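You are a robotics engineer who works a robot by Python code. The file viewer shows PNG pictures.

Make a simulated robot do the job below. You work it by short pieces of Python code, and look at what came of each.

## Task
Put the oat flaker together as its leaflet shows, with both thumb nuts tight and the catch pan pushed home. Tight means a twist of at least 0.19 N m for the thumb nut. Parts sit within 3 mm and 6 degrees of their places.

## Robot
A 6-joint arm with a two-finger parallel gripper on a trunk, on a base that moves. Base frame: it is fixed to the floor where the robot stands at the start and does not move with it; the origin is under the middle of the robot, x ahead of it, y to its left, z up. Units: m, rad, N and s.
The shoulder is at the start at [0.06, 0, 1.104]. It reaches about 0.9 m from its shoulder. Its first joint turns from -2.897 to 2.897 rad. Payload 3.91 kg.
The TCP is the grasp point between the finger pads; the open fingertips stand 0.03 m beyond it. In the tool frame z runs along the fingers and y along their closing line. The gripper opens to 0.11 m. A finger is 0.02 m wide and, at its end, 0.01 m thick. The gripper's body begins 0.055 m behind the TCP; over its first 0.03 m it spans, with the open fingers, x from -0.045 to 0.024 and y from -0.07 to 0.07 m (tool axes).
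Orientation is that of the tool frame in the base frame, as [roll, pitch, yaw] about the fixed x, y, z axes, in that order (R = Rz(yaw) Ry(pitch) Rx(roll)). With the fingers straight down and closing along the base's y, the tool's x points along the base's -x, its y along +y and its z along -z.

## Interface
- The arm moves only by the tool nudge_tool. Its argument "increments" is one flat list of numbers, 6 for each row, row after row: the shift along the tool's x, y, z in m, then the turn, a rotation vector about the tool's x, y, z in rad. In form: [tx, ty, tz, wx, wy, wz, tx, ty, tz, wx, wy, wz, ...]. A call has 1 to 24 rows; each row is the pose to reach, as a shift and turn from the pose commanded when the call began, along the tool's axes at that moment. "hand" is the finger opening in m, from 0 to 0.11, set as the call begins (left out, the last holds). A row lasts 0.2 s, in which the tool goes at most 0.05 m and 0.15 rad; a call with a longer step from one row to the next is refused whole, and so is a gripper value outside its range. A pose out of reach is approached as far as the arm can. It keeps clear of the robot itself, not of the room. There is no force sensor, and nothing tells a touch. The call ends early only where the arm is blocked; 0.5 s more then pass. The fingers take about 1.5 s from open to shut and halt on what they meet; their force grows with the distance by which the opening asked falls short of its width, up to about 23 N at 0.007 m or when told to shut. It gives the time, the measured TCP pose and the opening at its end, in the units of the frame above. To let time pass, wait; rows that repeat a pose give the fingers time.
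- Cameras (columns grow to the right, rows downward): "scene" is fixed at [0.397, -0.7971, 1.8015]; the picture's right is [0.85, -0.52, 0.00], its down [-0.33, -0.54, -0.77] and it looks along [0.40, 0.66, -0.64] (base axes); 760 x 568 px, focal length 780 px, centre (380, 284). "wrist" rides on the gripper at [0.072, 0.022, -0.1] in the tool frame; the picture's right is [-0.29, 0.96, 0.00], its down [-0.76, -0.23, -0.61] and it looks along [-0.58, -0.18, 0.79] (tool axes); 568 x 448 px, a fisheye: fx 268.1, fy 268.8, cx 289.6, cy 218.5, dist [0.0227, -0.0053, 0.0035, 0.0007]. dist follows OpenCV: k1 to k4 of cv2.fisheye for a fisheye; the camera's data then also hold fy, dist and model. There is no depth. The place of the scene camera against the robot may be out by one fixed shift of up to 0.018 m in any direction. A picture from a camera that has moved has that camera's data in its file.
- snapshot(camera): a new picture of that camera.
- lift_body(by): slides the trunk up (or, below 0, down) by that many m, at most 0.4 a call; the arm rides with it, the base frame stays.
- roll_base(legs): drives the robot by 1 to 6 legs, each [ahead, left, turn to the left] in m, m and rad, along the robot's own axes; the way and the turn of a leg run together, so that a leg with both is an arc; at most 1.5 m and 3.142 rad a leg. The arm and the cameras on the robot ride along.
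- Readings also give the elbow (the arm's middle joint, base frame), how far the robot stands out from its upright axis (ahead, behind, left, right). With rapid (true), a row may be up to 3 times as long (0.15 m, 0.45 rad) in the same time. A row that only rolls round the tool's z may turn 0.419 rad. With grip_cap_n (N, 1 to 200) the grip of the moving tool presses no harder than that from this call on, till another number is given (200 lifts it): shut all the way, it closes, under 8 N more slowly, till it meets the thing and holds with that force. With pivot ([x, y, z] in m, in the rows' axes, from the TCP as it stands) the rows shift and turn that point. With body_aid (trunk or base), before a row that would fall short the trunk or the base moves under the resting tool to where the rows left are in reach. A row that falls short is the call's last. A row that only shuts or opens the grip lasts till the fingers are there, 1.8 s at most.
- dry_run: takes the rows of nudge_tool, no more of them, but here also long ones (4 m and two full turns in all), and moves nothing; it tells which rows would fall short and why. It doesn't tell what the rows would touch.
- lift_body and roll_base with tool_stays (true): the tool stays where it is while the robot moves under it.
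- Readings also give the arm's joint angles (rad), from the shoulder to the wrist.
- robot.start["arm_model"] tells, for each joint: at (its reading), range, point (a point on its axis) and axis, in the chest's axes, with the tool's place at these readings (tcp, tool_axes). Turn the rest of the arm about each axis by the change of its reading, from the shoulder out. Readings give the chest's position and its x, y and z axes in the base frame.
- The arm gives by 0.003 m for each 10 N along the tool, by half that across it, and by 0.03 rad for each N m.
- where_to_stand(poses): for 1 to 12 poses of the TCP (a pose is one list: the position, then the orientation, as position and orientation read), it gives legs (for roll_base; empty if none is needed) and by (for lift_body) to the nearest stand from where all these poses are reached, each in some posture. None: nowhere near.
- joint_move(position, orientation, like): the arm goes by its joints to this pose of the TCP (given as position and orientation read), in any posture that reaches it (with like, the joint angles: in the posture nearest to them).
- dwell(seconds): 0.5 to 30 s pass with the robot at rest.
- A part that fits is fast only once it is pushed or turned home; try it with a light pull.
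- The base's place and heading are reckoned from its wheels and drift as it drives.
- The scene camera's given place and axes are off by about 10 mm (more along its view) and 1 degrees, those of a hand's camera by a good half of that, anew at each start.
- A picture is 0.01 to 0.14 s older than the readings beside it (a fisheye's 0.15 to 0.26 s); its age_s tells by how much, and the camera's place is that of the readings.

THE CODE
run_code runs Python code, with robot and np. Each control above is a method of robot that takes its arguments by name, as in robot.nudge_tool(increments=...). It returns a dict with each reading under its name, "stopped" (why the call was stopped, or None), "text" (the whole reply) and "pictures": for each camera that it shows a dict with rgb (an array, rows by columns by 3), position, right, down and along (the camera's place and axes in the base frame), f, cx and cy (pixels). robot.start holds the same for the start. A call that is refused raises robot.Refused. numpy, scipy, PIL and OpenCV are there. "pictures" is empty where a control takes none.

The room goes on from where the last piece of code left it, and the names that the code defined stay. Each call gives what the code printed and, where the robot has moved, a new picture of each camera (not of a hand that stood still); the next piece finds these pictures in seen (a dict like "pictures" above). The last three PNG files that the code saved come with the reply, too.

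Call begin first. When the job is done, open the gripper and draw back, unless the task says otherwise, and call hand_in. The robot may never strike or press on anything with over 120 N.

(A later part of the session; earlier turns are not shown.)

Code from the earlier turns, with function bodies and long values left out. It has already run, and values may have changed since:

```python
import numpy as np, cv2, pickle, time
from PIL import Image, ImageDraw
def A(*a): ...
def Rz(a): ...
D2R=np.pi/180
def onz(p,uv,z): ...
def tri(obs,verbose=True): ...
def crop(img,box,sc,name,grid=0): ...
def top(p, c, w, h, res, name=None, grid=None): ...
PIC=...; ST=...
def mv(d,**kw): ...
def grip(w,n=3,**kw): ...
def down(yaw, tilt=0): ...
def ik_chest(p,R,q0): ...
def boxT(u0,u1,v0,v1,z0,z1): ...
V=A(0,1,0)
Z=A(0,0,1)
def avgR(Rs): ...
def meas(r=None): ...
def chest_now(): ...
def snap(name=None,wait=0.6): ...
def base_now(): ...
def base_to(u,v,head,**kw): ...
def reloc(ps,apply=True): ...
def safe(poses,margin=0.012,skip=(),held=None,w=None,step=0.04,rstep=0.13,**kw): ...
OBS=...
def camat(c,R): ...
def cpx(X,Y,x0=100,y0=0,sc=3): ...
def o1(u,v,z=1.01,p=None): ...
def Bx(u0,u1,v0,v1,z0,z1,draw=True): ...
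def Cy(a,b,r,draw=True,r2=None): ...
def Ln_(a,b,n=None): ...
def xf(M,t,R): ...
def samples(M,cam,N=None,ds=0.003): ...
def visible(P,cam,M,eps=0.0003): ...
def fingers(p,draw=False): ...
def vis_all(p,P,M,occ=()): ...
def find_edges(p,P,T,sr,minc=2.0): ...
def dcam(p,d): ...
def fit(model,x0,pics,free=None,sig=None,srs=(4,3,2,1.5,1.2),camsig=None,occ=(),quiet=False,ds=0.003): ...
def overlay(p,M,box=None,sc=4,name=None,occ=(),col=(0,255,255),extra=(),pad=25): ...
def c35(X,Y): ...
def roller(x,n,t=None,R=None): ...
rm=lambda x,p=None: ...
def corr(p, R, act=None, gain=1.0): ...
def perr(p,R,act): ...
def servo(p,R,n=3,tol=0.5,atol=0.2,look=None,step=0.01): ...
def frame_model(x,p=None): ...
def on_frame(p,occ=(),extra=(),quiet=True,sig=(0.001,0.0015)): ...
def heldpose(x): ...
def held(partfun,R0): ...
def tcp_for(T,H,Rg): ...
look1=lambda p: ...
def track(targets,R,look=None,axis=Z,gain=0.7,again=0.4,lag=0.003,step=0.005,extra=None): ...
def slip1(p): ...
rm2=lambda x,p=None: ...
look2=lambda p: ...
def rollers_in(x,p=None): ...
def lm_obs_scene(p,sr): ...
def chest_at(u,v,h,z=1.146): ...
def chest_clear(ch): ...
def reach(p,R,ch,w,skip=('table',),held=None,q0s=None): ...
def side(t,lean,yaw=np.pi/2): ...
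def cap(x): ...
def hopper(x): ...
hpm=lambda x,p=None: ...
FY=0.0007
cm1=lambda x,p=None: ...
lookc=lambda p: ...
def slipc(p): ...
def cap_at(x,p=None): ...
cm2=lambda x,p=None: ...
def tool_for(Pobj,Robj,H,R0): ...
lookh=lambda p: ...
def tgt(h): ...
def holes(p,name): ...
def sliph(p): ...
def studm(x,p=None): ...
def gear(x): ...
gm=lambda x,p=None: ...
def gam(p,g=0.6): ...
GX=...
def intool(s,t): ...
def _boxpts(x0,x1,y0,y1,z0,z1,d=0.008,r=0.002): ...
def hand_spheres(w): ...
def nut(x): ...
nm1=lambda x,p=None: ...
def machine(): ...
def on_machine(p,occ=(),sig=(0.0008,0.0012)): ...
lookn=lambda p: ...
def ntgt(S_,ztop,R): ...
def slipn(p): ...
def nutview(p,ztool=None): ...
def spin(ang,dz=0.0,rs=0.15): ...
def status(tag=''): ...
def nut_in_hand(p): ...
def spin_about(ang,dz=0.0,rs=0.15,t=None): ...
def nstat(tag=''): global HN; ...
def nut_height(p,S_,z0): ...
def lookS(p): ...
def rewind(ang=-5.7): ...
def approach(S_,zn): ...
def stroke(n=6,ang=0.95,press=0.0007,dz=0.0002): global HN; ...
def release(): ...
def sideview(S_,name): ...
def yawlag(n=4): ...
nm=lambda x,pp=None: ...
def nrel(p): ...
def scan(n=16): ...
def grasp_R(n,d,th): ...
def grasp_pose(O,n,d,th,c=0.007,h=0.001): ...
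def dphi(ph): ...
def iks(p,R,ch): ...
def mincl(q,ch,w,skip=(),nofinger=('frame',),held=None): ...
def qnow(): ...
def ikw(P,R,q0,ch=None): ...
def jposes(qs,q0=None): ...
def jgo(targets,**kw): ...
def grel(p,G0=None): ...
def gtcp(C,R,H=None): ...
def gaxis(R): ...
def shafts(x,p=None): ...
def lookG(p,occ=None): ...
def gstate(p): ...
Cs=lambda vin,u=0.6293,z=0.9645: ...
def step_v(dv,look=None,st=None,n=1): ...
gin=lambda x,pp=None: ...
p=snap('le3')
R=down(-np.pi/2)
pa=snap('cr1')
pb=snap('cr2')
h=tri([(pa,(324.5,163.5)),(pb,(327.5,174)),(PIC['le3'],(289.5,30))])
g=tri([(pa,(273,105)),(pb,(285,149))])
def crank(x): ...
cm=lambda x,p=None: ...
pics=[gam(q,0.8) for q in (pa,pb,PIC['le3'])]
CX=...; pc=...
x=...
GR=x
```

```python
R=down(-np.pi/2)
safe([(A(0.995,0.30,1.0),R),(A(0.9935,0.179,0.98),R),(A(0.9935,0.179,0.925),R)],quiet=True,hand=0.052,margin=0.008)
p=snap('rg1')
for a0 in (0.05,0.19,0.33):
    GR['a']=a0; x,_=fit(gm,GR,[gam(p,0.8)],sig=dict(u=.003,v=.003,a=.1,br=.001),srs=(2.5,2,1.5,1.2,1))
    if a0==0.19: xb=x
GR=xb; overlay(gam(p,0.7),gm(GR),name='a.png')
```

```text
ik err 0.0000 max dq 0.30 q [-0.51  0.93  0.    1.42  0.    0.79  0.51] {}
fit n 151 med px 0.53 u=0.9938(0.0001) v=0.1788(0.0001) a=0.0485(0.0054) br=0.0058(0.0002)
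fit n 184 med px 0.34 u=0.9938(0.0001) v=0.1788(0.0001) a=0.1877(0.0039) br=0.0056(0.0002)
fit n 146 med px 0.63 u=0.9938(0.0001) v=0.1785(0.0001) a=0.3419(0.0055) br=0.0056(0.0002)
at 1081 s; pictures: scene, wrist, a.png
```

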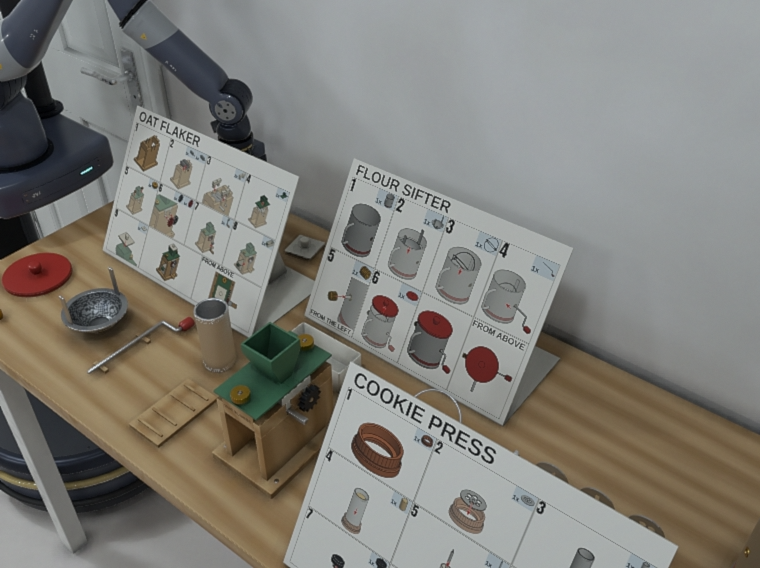

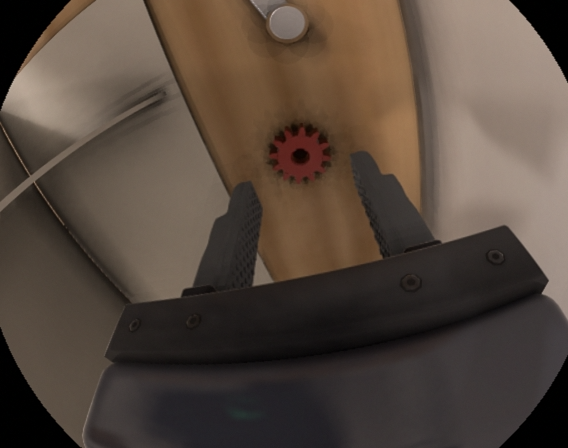

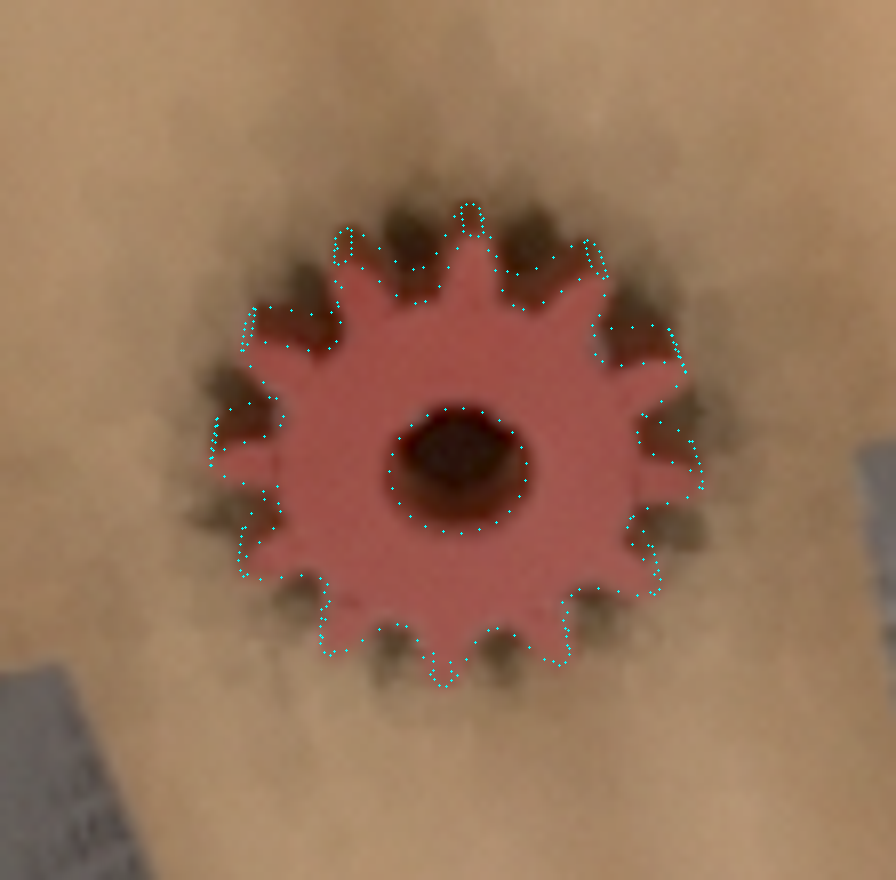

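```python
R=down(-np.pi/2+GR['a']-np.pi/12); G=A(GR['u'],GR['v'],0.8527)-R@A(0,FY,0.0295)
safe((G+Z*0.025,R),quiet=True,margin=0.004,skip=('gearR',),step=0.015); ST.pic=snap()
def grel(p,G0=None):
    x,_=fit(gm,G0 or GR,[gam(p,0.8)],sig=dict(u=.002,v=.002,a=.03,z0=.002),quiet=True,srs=(2,1.2,1)); return 'gear %.4f %.4f z0 %.4f a %.3f tip z %.4f'%(x['u'],x['v'],x['z0'],x['a'],(p['tcp']+p['R']@A(0,0,0.0295))[2])
track([G+Z*h for h in (0.012,0.005,0.0)],R,extra=grel)
grip(0.0,n=4,grip_cap_n=8,quiet=True); grip(0.0,n=2,grip_cap_n=200); zpick=meas()[0][2]
mv([0,0,0.012],step=0.006,quiet=True); safe((ST.p+Z*0.06,R),skip=('gearR','table'),margin=0.004)
```

```text
ik err 0.0000 max dq 0.04 q [-0.51  0.96  0.    1.42  0.    0.75  0.59] {'table': (26, 'finger', 1)}
  at [0.9931 0.1789 0.8942] err [ 0.15 -0.54  1.13] [-0.06  0.16  0.2 ] w 0.0522 gear 0.9941 0.1787 z0 0.8516 a 0.181 tip z 0.8658
  at [0.9931 0.1789 0.8872] err [ 0.94 -0.17  0.23] [-0.05  0.19  0.19] w 0.0522 gear 0.9942 0.1787 z0 0.8507 a 0.186 tip z 0.8579
  at [0.9931 0.1789 0.8822] err [-0.04  0.15  1.18] [ 0.27 -0.2  -0.35] w 0.0522 gear 0.9940 0.1788 z0 0.8511 a 0.187 tip z 0.8539
 t 1089.8 p [0.9939 0.1791 0.8838] err mm [ 1.7 -0.   0.5] deg [ 0.1  0.1 -0. ] w 0.0388 q [-0.51  1.02  0.    1.41  0.    0.72  0.59] 
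ik err 0.0000 max dq 0.06 q [-0.51  0.86  0.    1.43  0.    0.85  0.58] {}
 t 1091.6 p [0.9921 0.1789 0.9546] err mm [-0.1 -0.2 -0.8] deg [ 0.3 -0.  -0.2] w 0.0388 q [-0.51  0.87  0.    1.43  0.    0.85  0.58]
at 1092 s; pictures: scene, wrist
```

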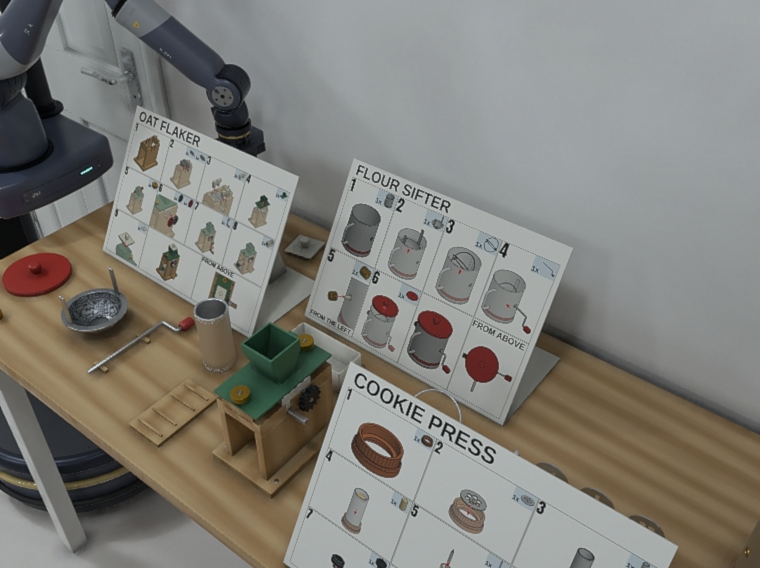

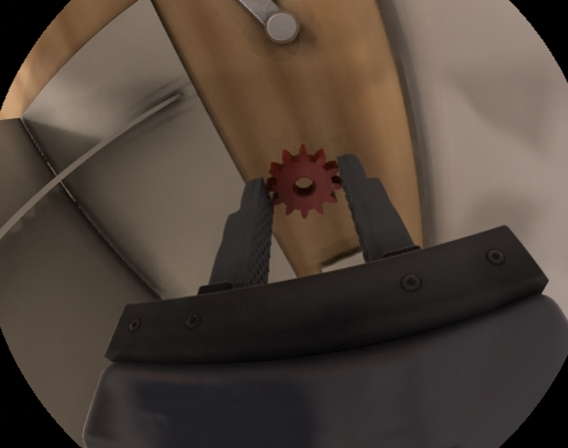

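```python
ch=chest_at(0.255,-0.30,0)
SC=A(0.5936,-0.3385,0.9645)
for th in (10,15,20,25):
    row=[]
    for ph in (15,30,120,127,135,142):
        chh=ch if ph>90 else chest_at(0.05,-0.1,-0.3)
        P,R=grasp_pose(SC,-V,dphi(ph*D2R),th*D2R,c=0.006,h=0.006); qs=iks(P,R,chh)
        if not qs: row.append('%3d: --'%ph); continue
        q=qs[0]; q2,e=ik_chest(chh[1].T@(P-V*0.024-chh[0]),chh[1].T@R,q)
        c1=mincl(q,chh,0.03,skip=('shaftF','gearB')); c2=mincl(q2,chh,0.022,skip=('shaftF','gearB')); row.append('%3d:%3.0f %s,%3.0f %s'%(ph,c1[0]*1000,c1[1],c2[0]*1000,c2[1]))
    print(th,' | '.join(row))
```

```text
10  15: 19 frame/hand, 11 cook/hand |  30: 15 frame/hand, 17 cook/hand | 120:  8 cook/cam,  4 cook/hand | 127: 10 shaftR/finger, 12 cook/hand | 135: 10 shaftR/finger, 21 cook/hand | 142:  2 frame/hand, 22 frame/hand
15  15: 21 frame/hand,  3 cook/hand |  30: 18 frame/hand,  9 cook/hand | 120:  8 cook/cam, -4 cook/hand | 127: 11 shaftR/finger,  7 cook/hand | 135: 13 shaftR/finger, 17 cook/hand | 142:  8 frame/hand, 27 cook/hand
20  15: 11 cook/cam, -4 cook/hand |  30: 20 shaftR/finger,  2 cook/hand | 120:  8 cook/hand, -4 cook/hand | 127: 13 cook/hand,  4 cook/hand | 135: 14 shaftR/finger, 14 cook/hand | 142: 15 shaftR/finger, 24 cook/hand
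25  15: -1 cook/cam, -6 cook/hand |  30:  8 cook/cam, -4 cook/hand | 120: -2 cook/hand, -4 cook/hand | 127:  8 cook/hand,  4 cook/hand | 135: 16 shaftR/finger, 13 cook/hand | 142: 18 shaftR/finger, 22 cook/hand
at 1092 s; pictures: none, as the robot has not moved
```

```python
sn=onz(PIC['room1'],(234,149),0.86); print('small nut',sn)
OBS['snut']=boxT(sn[0]-0.015,sn[0]+0.015,sn[1]-0.015,sn[1]+0.015,0.85,0.87); OBS.pop('gearR')
HL=[(0,0,0.028,0.021)]
R=down(-np.pi/2); Pd=A(0.469,0.125,zpick)-R@A(0,FY,0)
safe([(A(0.99,0.18,1.20),ST.R),(A(0.55,0.14,1.20),R),(Pd+Z*0.12,R),(Pd+Z*0.03,R)],held=HL,margin=0.008)
p=snap('rg2'); top(p,(0.5,0.12,0.851),0.3,0.2,0.0003,'a.png',0.02);
```

```text
small nut [0.4991 0.3167 0.86  ]
ik err 0.0000 max dq 0.09 q [ 0.53  1.08  0.    1.13  0.    0.93 -0.54] {'table': (14, 'held', 27), 'tab2': (28, 'hand', 27)}
 t 1098.6 p [0.4674 0.1244 0.9143] err mm [-0.9 -0.6  0.4] deg [0.1 0.2 0.2] w 0.0388 q [ 0.53  1.08  0.    1.13 -0.    0.93 -0.53]
at 1099 s; pictures: scene, wrist, a.png
```

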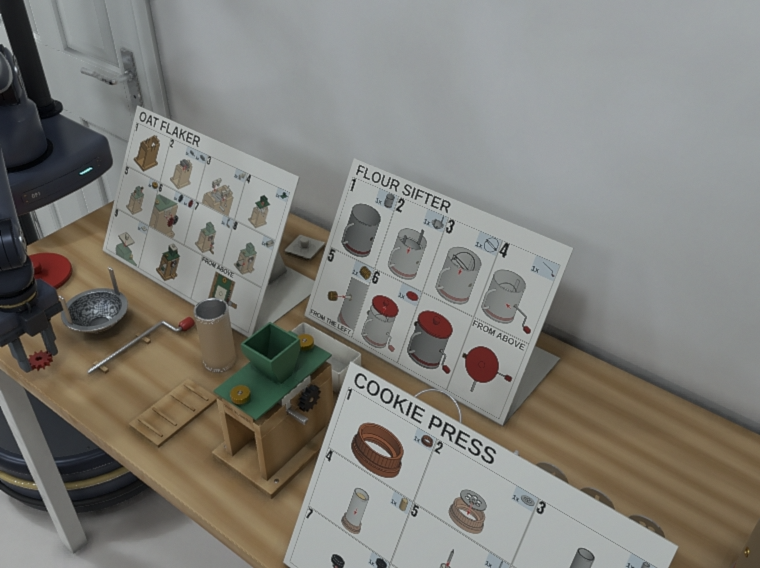

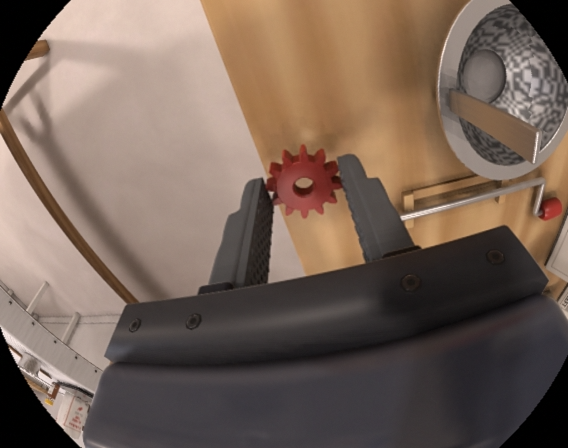

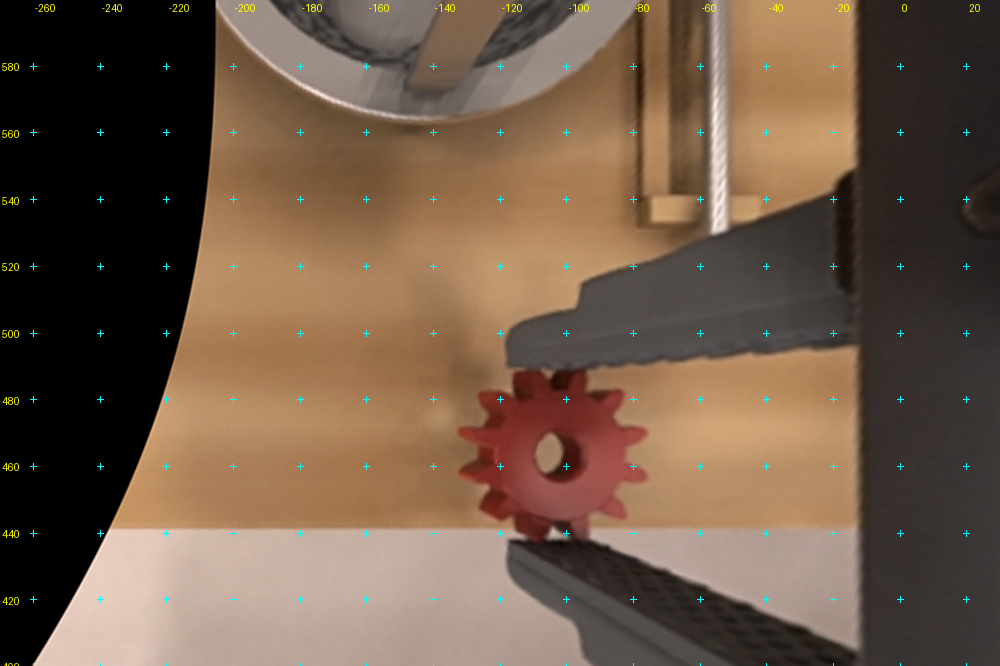

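```python
ST.pic=p; track([Pd+Z*h for h in (0.012,0.004,0.001,-0.0005)],R)
grip(0.052,n=3,quiet=True); mv([0,0,0.04],step=0.015,quiet=True)
p=snap('rg3'); GR.update(u=0.469,v=0.125,a=np.pi/12); GR,_=fit(gm,GR,[gam(p,0.8)],sig=dict(u=.003,v=.003,a=.05))
OBS['gearR']=boxT(GR['u']-.021,GR['u']+.021,GR['v']-.021,GR['v']+.021,0.85,0.86)
Rc=down(CX['a']-np.pi)
safe([(ST.p+Z*0.12,R),(A(0.55,0.14,1.20),R),(A(0.99,0.26,1.20),R),(A(0.995,0.285,1.02),Rc),(A(0.997,0.29,0.955),Rc)],hand=0.04,margin=0.006)
p=snap('cr3'); crop(gam(p,0.8),(200,40,400,240),5,'a.png',20)
```

```text
at [0.4683 0.125  0.8958] err [-0.28  0.03  0.01] [-0.04 -0.07 -0.1 ] w 0.0388 
  at [0.4683 0.125  0.8878] err [-0.22  0.99 -0.84] [-0.04 -0.07 -0.11] w 0.0388 
  at [0.4683 0.125  0.8848] err [-0.04 -0.73 -0.15] [-0.04 -0.05 -0.11] w 0.0388 
  at [0.4683 0.125  0.8833] err [ 0.35 -0.03  0.56] [-0.03 -0.11 -0.1 ] w 0.0388 
fit n 185 med px 0.30 u=0.4685(0.0001) v=0.1247(0.0001) a=0.2667(0.0035)
ik err 0.0000 max dq 0.11 q [-0.66  0.71  0.    1.76 -0.    0.67  0.32] {'crank': (15, 'finger', 26), 'wall': (29, 'hand', 26)}
 t 1114.2 p [0.9972 0.2916 0.9579] err mm [0.2 1.6 2.9] deg [-0.   0.2  0. ] w 0.04 q [-0.66  0.7   0.    1.76 -0.    0.68  0.32]
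at 1115 s; pictures: scene, wrist, a.png
```

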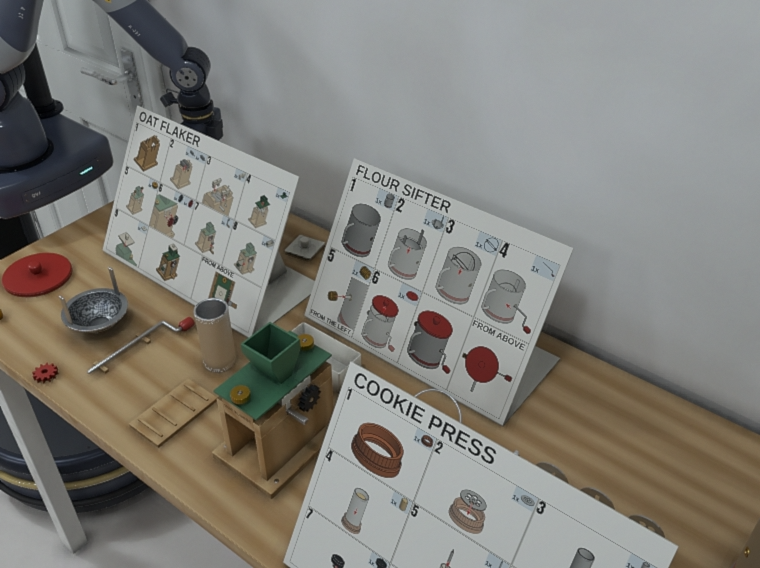

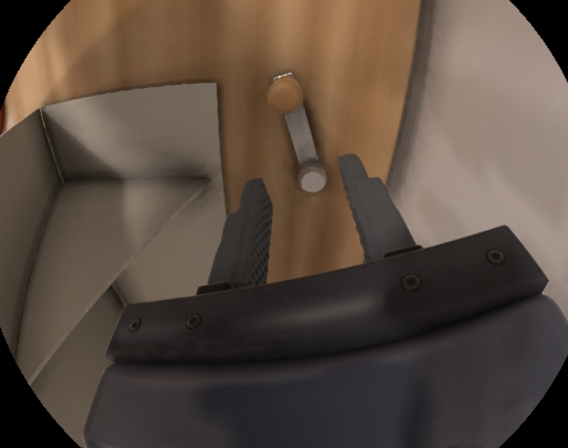

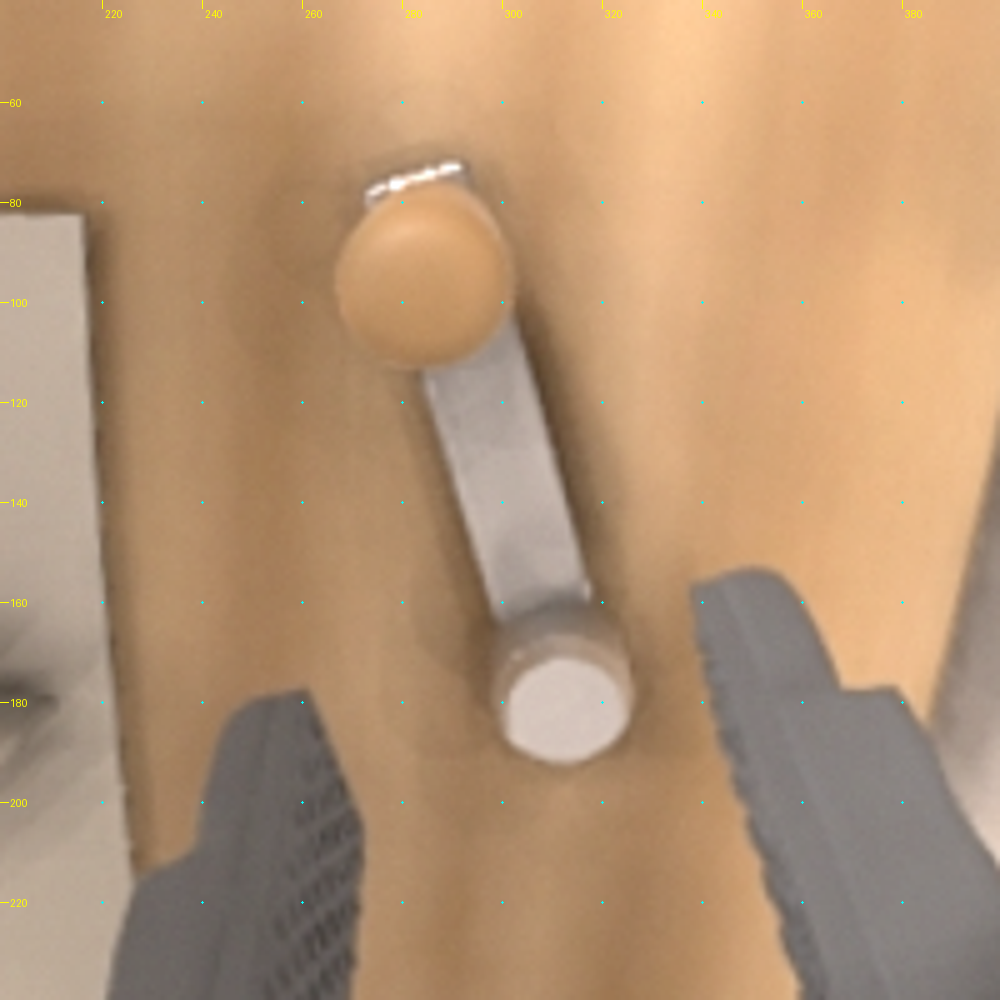

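```python
pics=[gam(PIC[k],0.8) for k in ('cr1','cr2','cr3','rg1','le3')]
CX.update(La=0.083,L=0.075,a1=0.004,gr=0.011,hr=0.011,hh=0.019,cr=0.0097,ch=0.002)
def crank(x):
    return [Cy((0,0,0),(0,0,x['hh']-x['ch']),x['hr'],'side'),Cy((0,0,x['hh']-x['ch']),(0,0,x['hh']),x['cr'],'top'),Bx(0,x['La'],-x['aw'],x['aw'],x['a0'],x['a1']),Cy((x['L'],0,x['a1']+0.004),(x['L'],0,x['gh']-0.003),x['gr'],'side')]
CX,pc=fit(cm,CX,pics,sig=dict(u=.003,v=.003,a=.05,hh=.003,hr=.001,cr=.001,La=.005,aw=.001,a1=.002,L=.005,gr=.001),camsig=(0.0005,0.001),ds=0.002,srs=(3,2,1.5,1.2))
overlay(pc[2],cm(CX),name='a.png')
G=A(CX['u'],CX['v'],0.854)-Rc@A(0,FY,0.0295)
safe((G+Z*0.035,Rc),skip=('crank',),margin=0.006,step=0.02,quiet=True); ST.pic=snap()
track([G+Z*h for h in (0.02,0.008,0.0)],Rc)
```

```text
fit n 661 med px 0.16 u=1.0095(0.0003) v=0.2603(0.0003) a=1.9060(0.0016) hh=0.0190(0.0004) hr=0.0111(0.0001) cr=0.0092(0.0001) La=0.0825(0.0003) aw=0.0081(0.0000) a1=0.0006(0.0004) L=0.0751(0.0003) gr=0.0098(0.0001)
  cams mm/deg [[-0.3, 0.13, 0.12, -0.0, 0.01, -0.01], [0.51, 0.29, -0.38, 0.03, -0.03, 0.01], [0.22, 0.17, -0.28, 0.02, -0.01, 0.03], [-0.29, -0.41, 0.04, -0.01, 0.02, 0.01], [-0.13, -0.2, 0.01, -0.02, 0.01, -0.0]]
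ik err 0.0000 max dq 0.05 q [-0.64  0.85  0.    1.65  0.    0.64  0.29] {'wall': (18, 'hand', 2)}
  at [1.0088 0.2601 0.9035] err [-0.38 -0.49 -0.67] [-0.05  0.11  0.08] w 0.04 
  at [1.0088 0.2601 0.8915] err [-0.65 -1.09 -1.06] [-0.03  0.14  0.04] w 0.04 
  at [1.0088 0.2601 0.8835] err [ 0.14  0.72 -1.23] [-0.05  0.1   0.04] w 0.04
at 1121 s; pictures: scene, wrist, a.png
```

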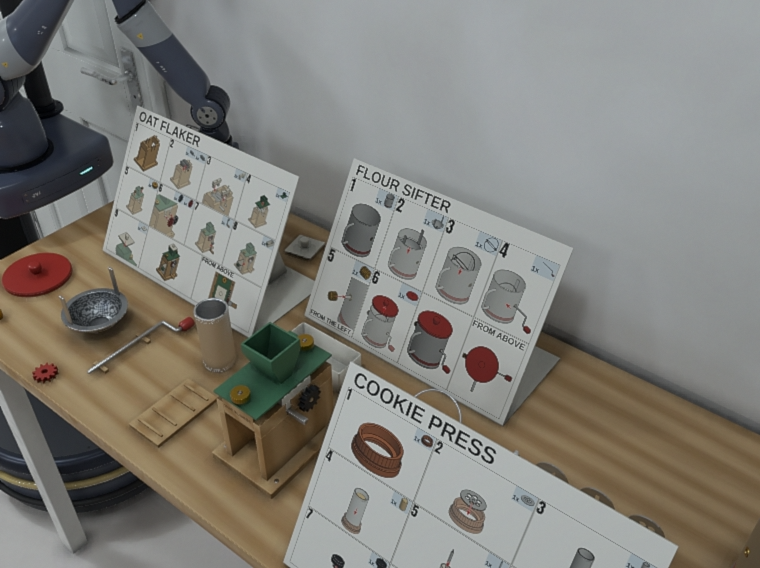

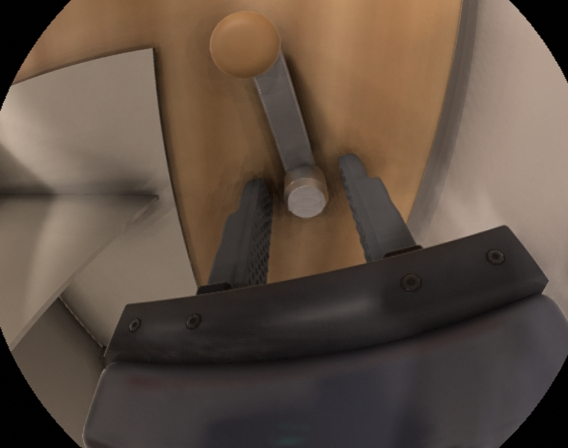

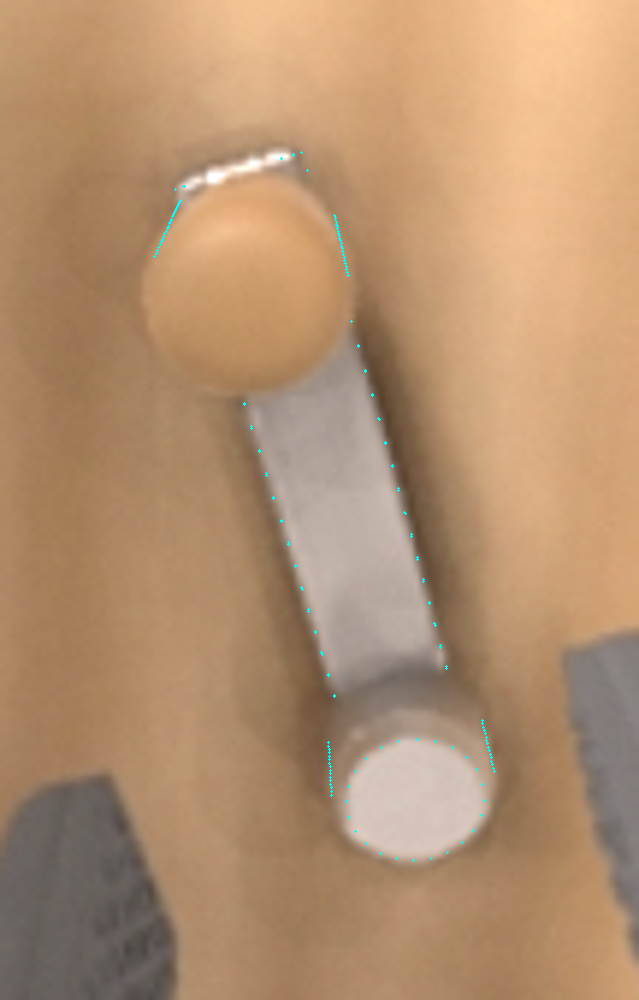

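```python
PIC['cr4']=ST.pic
grip(0.0,n=4,grip_cap_n=8,quiet=True); grip(0.0,n=3,grip_cap_n=200); p0=snap('cr5'); zpick=p0['tcp'][2]
mv([0,0,0.012],step=0.004,quiet=True); p1=snap('cr6')
Image.fromarray(np.hstack([gam(q,0.7)['rgb'][:240,190:380] for q in (p0,p1)])).resize((1140,720),Image.BICUBIC).save('a.png')
```

```text
t 1124.1 p [1.0099 0.2593 0.8826] err mm [-0.1 -1.7  0.4] deg [-0.   0.2 -0. ] w 0.0214 q [-0.64  0.94  0.    1.63  0.    0.57  0.3 ]
at 1126 s; pictures: scene, wrist, a.png
```

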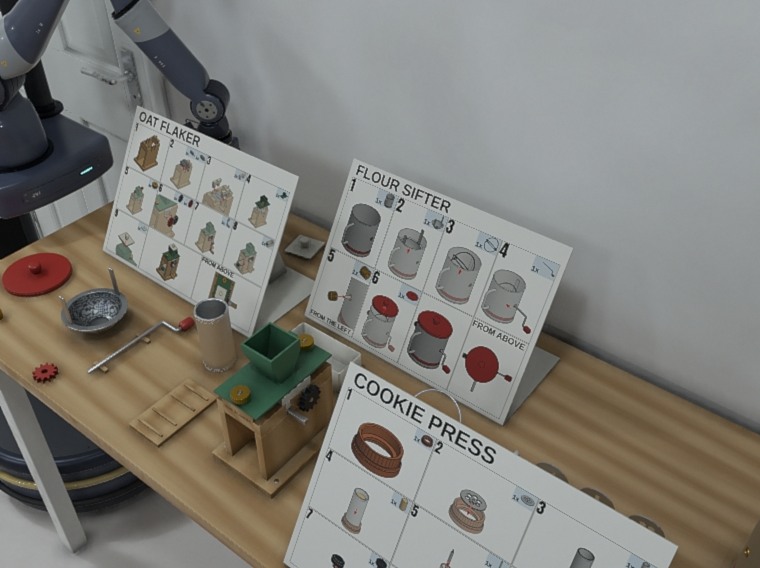

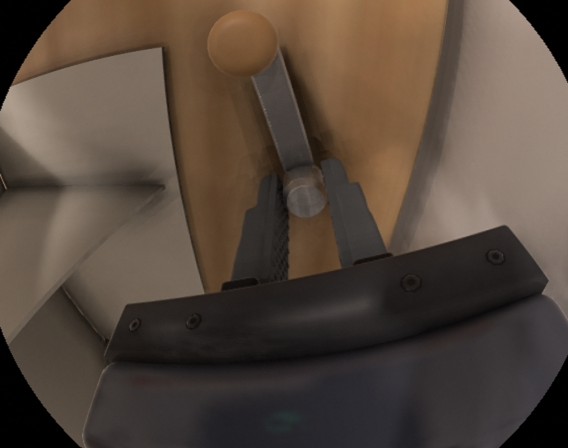

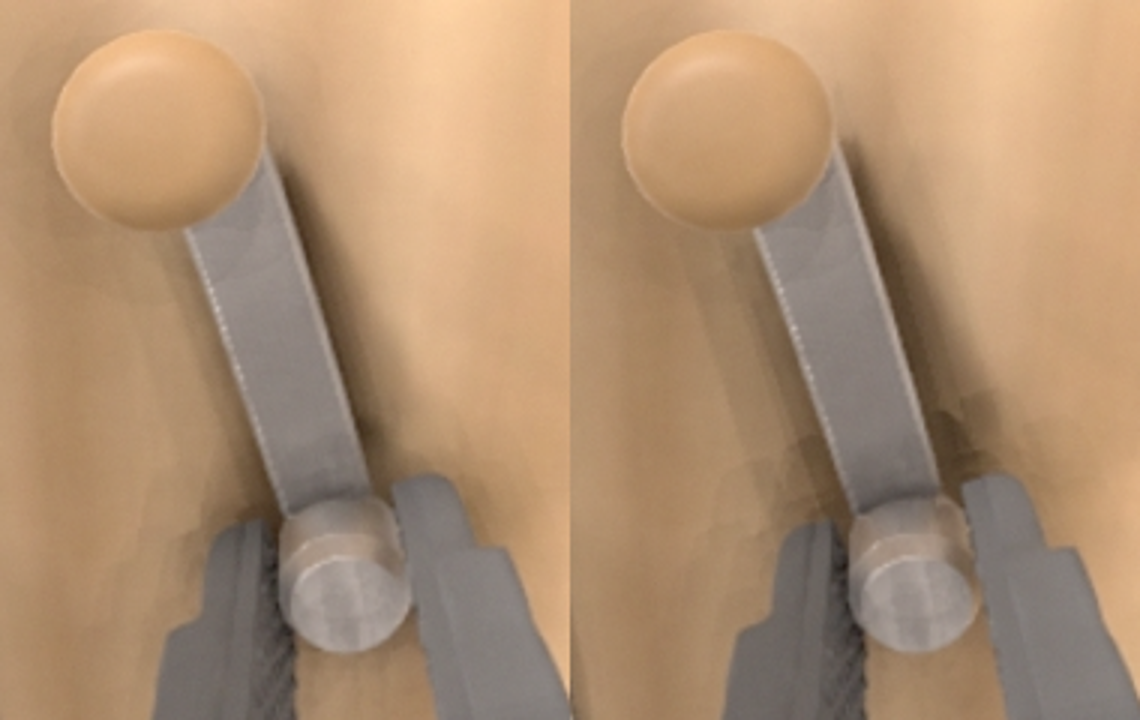

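```python
OBS.pop('crank')
HL=[(x,0,0.022,0.012) for x in np.arange(0,0.08,0.015)]+[(0.075,0,z,0.012) for z in (0.0,-0.012)]
R=down(18*D2R-np.pi); Pd=A(0.472,0.0,zpick)-R@A(0,FY,0)
safe([(ST.p+A(-0.01,0,0.1),Rc),(A(0.98,0.26,1.20),Rc),(A(0.70,0.16,1.21),down(-1.8)),(A(0.52,0.08,1.10),R),(Pd+Z*0.12,R),(Pd+Z*0.03,R)],held=HL,margin=0.008,skip=('table',),step=0.03,rstep=0.1)
p=snap('cr7')
```

```text
ik err 0.0000 max dq 0.14 q [0.43 1.39 0.   0.46 0.   1.28 0.82] {'wall': (19, 'hand', 0), 'scrank': (28, 'held', 39)}
 t 1135.8 p [0.4706 0.0013 0.9114] err mm [-1.2  0.7 -0.2] deg [ 0.1 -0.   0.1] w 0.0214 q [0.43 1.39 0.   0.47 0.   1.28 0.82]
at 1136 s; pictures: scene, wrist
```

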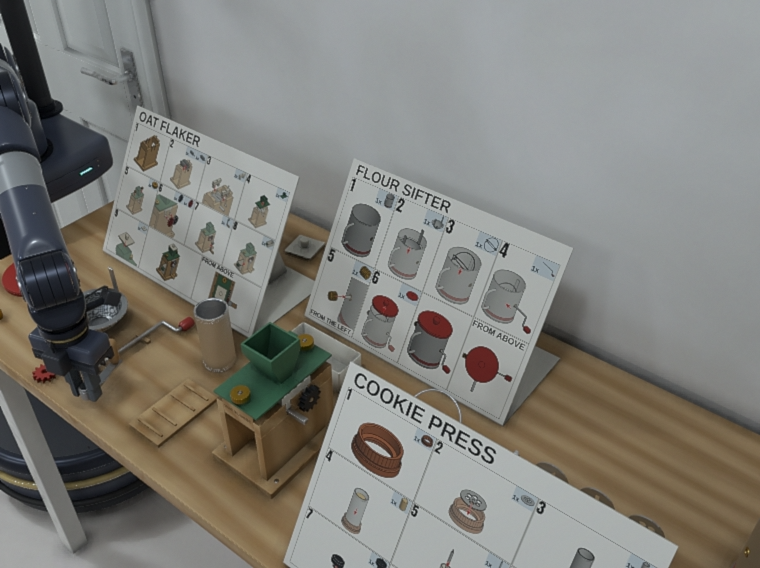

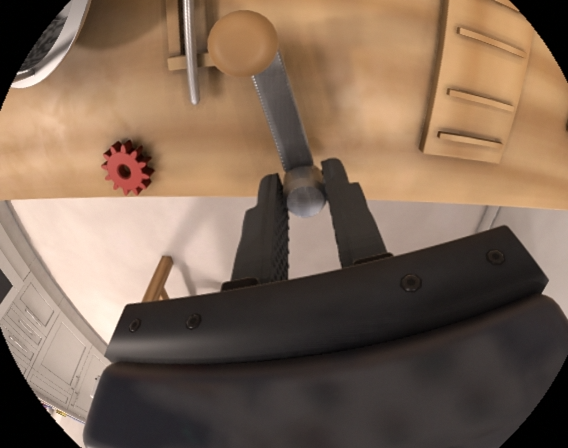

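```python
ST.pic=p; track([Pd+Z*h for h in (0.012,0.004,0.001,-0.0005)],R)
grip(0.04,n=3,quiet=True); mv([0,0,0.05],step=0.015,quiet=True)
p=snap('cr8'); CX.update(u=0.472,v=0.0,a=18*D2R); CX,_=fit(cm,CX,[gam(p,0.8)],sig=dict(u=.003,v=.003,a=.05))
OBS['crank']=(A(CX['u'],CX['v'],0.861)+Rz(CX['a'])@A(0.036,0,0),Rz(CX['a']),A(0.047,0.011,0.01)); OBS['crankh']=(A(CX['u'],CX['v'],0.877)+Rz(CX['a'])@A(0.075,0,0),Rz(CX['a']),A(0.011,0.011,0.026))
R=down(-np.pi/2)
safe([(ST.p+A(0.02,0.04,0.14),ST.R),(A(0.62,0.14,1.20),down(-1.9)),(A(0.99,0.14,1.20),R),(A(1.0,0.09,1.02),R)],hand=0.05,margin=0.008); pa=snap('li1')
safe([(A(1.0,0.03,0.95),R)],margin=0.008); pb=snap('li2')
crop(gam(pa,0.8),(220,80,400,240),6,'a.png',20); crop(gam(pb,0.8),(200,80,400,260),5.5,'b.png',20)
```

```text
at [0.4718 0.0007 0.8936] err [ 0.6  -0.36  0.28] [ 0.17 -0.06  0.12] w 0.0214 
  at [0.4718 0.0007 0.8856] err [-1.04 -0.09 -0.29] [ 0.13 -0.09  0.11] w 0.0214 
  at [0.4718 0.0007 0.8826] err [-0.52 -0.22  0.55] [ 0.2  -0.07  0.17] w 0.0214 
  at [0.4718 0.0007 0.8811] err [0.19 0.34 0.44] [-0.2   0.01 -0.18] w 0.0214 
fit n 153 med px 0.36 u=0.4709(0.0001) v=0.0002(0.0001) a=0.3010(0.0016)
ik err 0.0000 max dq 0.10 q [-0.45  0.94  0.    1.04 -0.    1.16  0.45] {}
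 t 1151.9 p [0.9991 0.0901 1.0203] err mm [-0.9  0.1  0.3] deg [ 0.2 -0.  -0.1] w 0.0506 q [-0.45  0.94  0.    1.04  0.    1.17  0.45] 
ik err 0.0000 max dq 0.11 q [-0.41  1.19  0.    0.77  0.    1.18  0.41] {}
 t 1153.5 p [1.0006 0.0305 0.9498] err mm [ 0.6  0.5 -0.2] deg [ 0.2 -0.1 -0.1] w 0.0506 q [-0.41  1.19  0.    0.77  0.    1.19  0.41]
at 1154 s; pictures: scene, wrist, a.png, b.png
```

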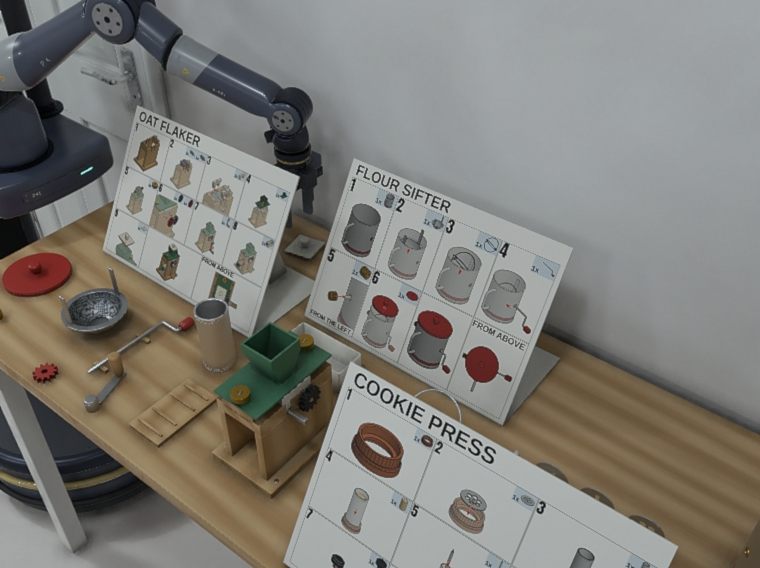

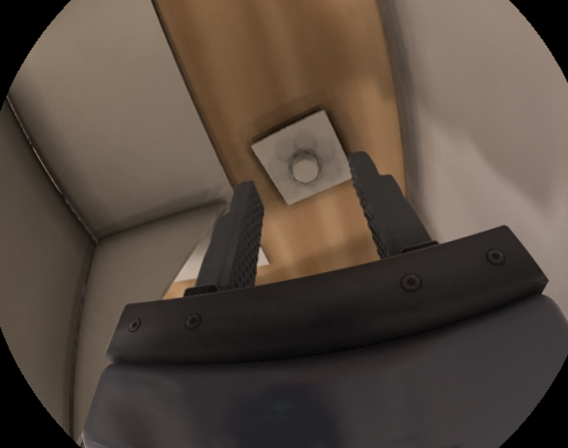

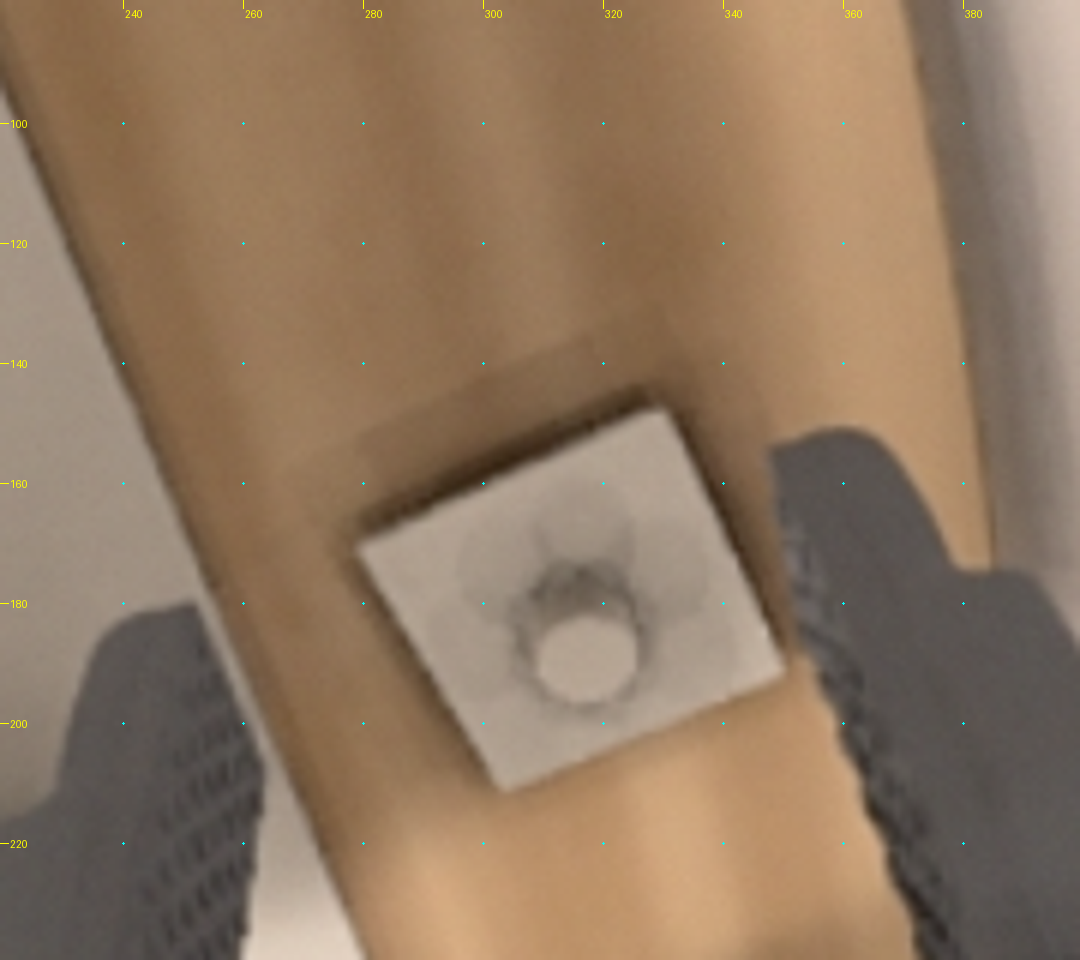

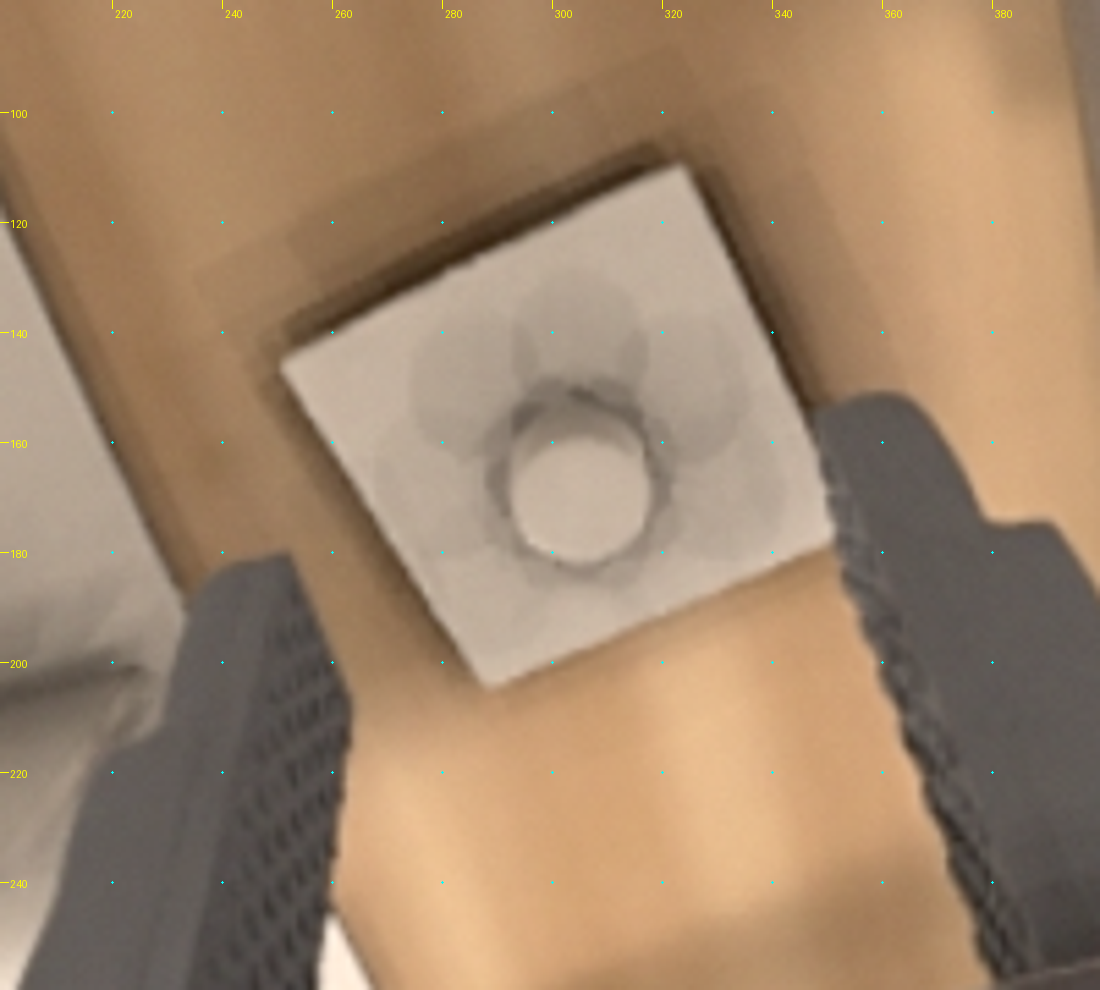

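```python
c1=tri([(pa,(279,170)),(pb,(250.5,146))]); c2=tri([(pa,(330,147)),(pb,(324,109))]); c3=tri([(pa,(303.5,211.5)),(pb,(288.5,205))]); k=tri([(pa,(317,189)),(pb,(305,170))])
def lid(x): return [Bx(-x['s'],x['s'],-x['s'],x['s'],-0.003,0,False)]+[Ln_(Rz(i*np.pi/2)@A(x['s'],-x['s'],0),Rz(i*np.pi/2)@A(x['s'],x['s'],0)) for i in range(4)]+[Cy((0,0,0),(0,0,x['kh']),x['kr'],'top')]
lm_=lambda x,p=None: xf(lid(x),A(x['u'],x['v'],x['z']),Rz(x['a']))
LX=dict(s=0.029,kh=0.018,kr=0.009,u=(c2[0]+c3[0])/2,v=(c2[1]+c3[1])/2,z=c1[2],a=np.arctan2(c2[1]-c1[1],c2[0]-c1[0]))
LX,pc=fit(lm_,LX,[gam(q,0.8) for q in (pa,pb,PIC['le3'])],sig=dict(u=.003,v=.003,z=.003,a=.05,s=.002,kh=.004,kr=.002),camsig=(0.0004,0.001),srs=(3,2,1.5,1.2))
overlay(pc[1],lm_(LX),name='a.png')
```

```text
tri [0.9625 0.036  0.8498] [[-0.2, 0.2], [0.3, -0.3]]
tri [1.0236 0.0496 0.8561] [[0.4, -0.1], [-0.5, 0.1]]
tri [ 0.9734 -0.0289  0.8455] [[0.0, -0.1], [-0.0, 0.1]]
tri [0.999  0.0145 0.8736] [[0.2, -0.1], [-0.3, 0.2]]
fit n 274 med px 0.19 u=0.9987(0.0003) v=0.0109(0.0010) z=0.8506(0.0018) a=0.1858(0.0035) s=0.0311(0.0002) kh=0.0173(0.0004) kr=0.0090(0.0001)
  cams mm/deg [[-0.04, -0.1, -0.3, 0.01, 0.0, -0.0], [0.15, 0.16, 0.11, 0.01, -0.01, 0.0], [-0.12, -0.07, 0.18, -0.03, 0.02, -0.01]]
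at 1154 s; pictures: a.png
```

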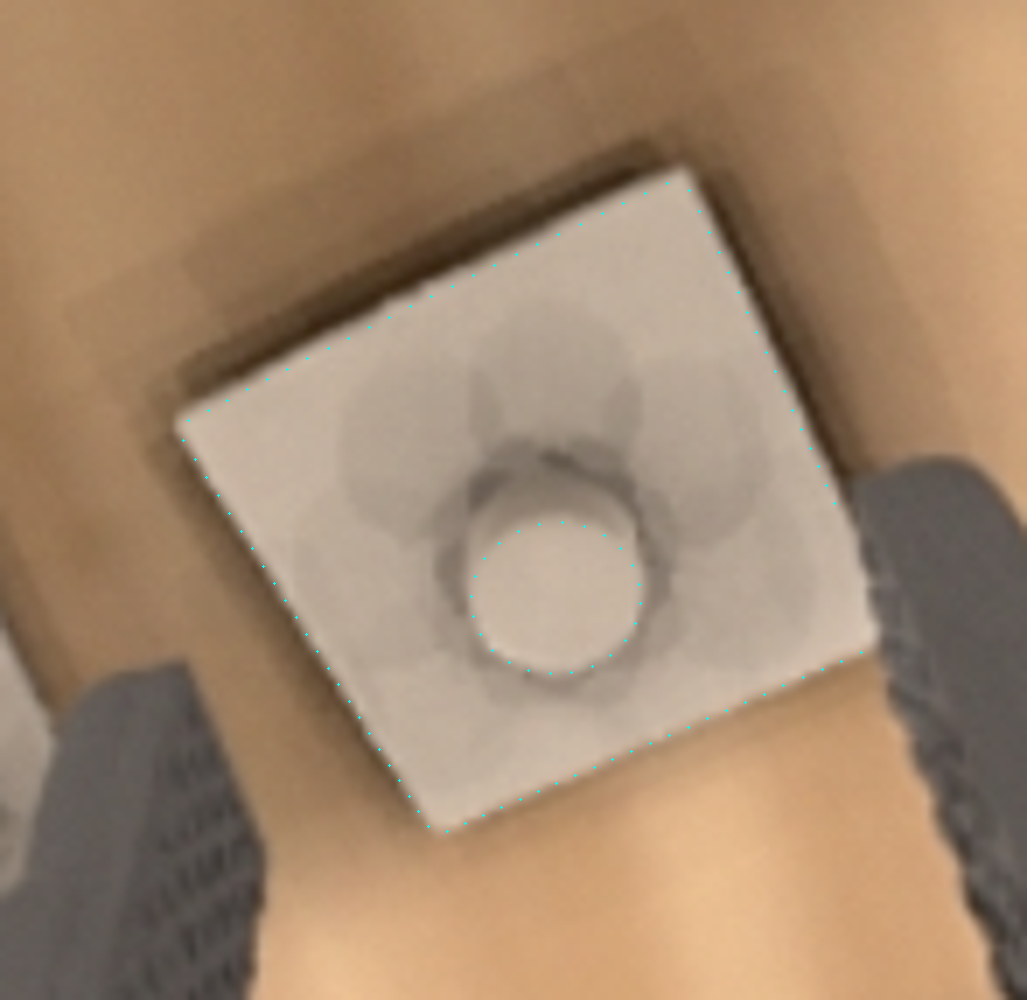

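```python
Rl=down(-np.pi/2+LX['a'])
safe([(A(1.0,0.0,0.955),down(-np.pi/2+0.3,0.0))],margin=0.008,quiet=True)
safe([(A(1.0,0.0,0.96),down(-np.pi/2+0.3,0.0)@Rz(0))],margin=0.008,quiet=True)
pc_=snap('li3')
safe([(A(0.995,0.14,0.93),down(-np.pi/2,0.45))],margin=0.008,quiet=True); pd=snap('li4')
LX.update(z=0.858,v=0.015,s=0.030)
LX,pc=fit(lm_,LX,[gam(q,0.8) for q in (pa,pb,pc_,pd)],sig=dict(u=.003,v=.003,z=.005,a=.05,s=.002,kh=.004,kr=.002),camsig=(0.0004,0.001),srs=(4,3,2,1.5,1.2))
overlay(pc[2],lm_(LX),name='a.png'); overlay(pc[3],lm_(LX),name='b.png')
```

```text
ik err 0.0000 max dq 0.11 q [-0.39  1.28  0.    0.57  0.    1.29  0.09] {'wall': (27, 'hand', 2)}
ik err 0.0000 max dq 0.00 q [-0.39  1.27  0.    0.57  0.    1.3   0.09] {'wall': (27, 'hand', 0)}
ik err 0.0000 max dq 0.46 q [-0.57  0.89  0.    1.59 -0.73  0.36  1.22] {'wall': (29, 'hand', 0)}
fit n 364 med px 0.12 u=0.9994(0.0002) v=0.0159(0.0004) z=0.8598(0.0006) a=0.1865(0.0022) s=0.0301(0.0001) kh=0.0174(0.0002) kr=0.0087(0.0001)
  cams mm/deg [[0.07, -0.16, -0.1, -0.0, -0.01, 0.01], [-0.19, 0.09, -0.06, 0.02, 0.02, -0.01], [0.0, 0.0, 0.33, -0.01, -0.0, 0.0], [0.11, 0.05, -0.17, 0.01, -0.01, 0.01]]
at 1159 s; pictures: scene, wrist, a.png, b.png
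```

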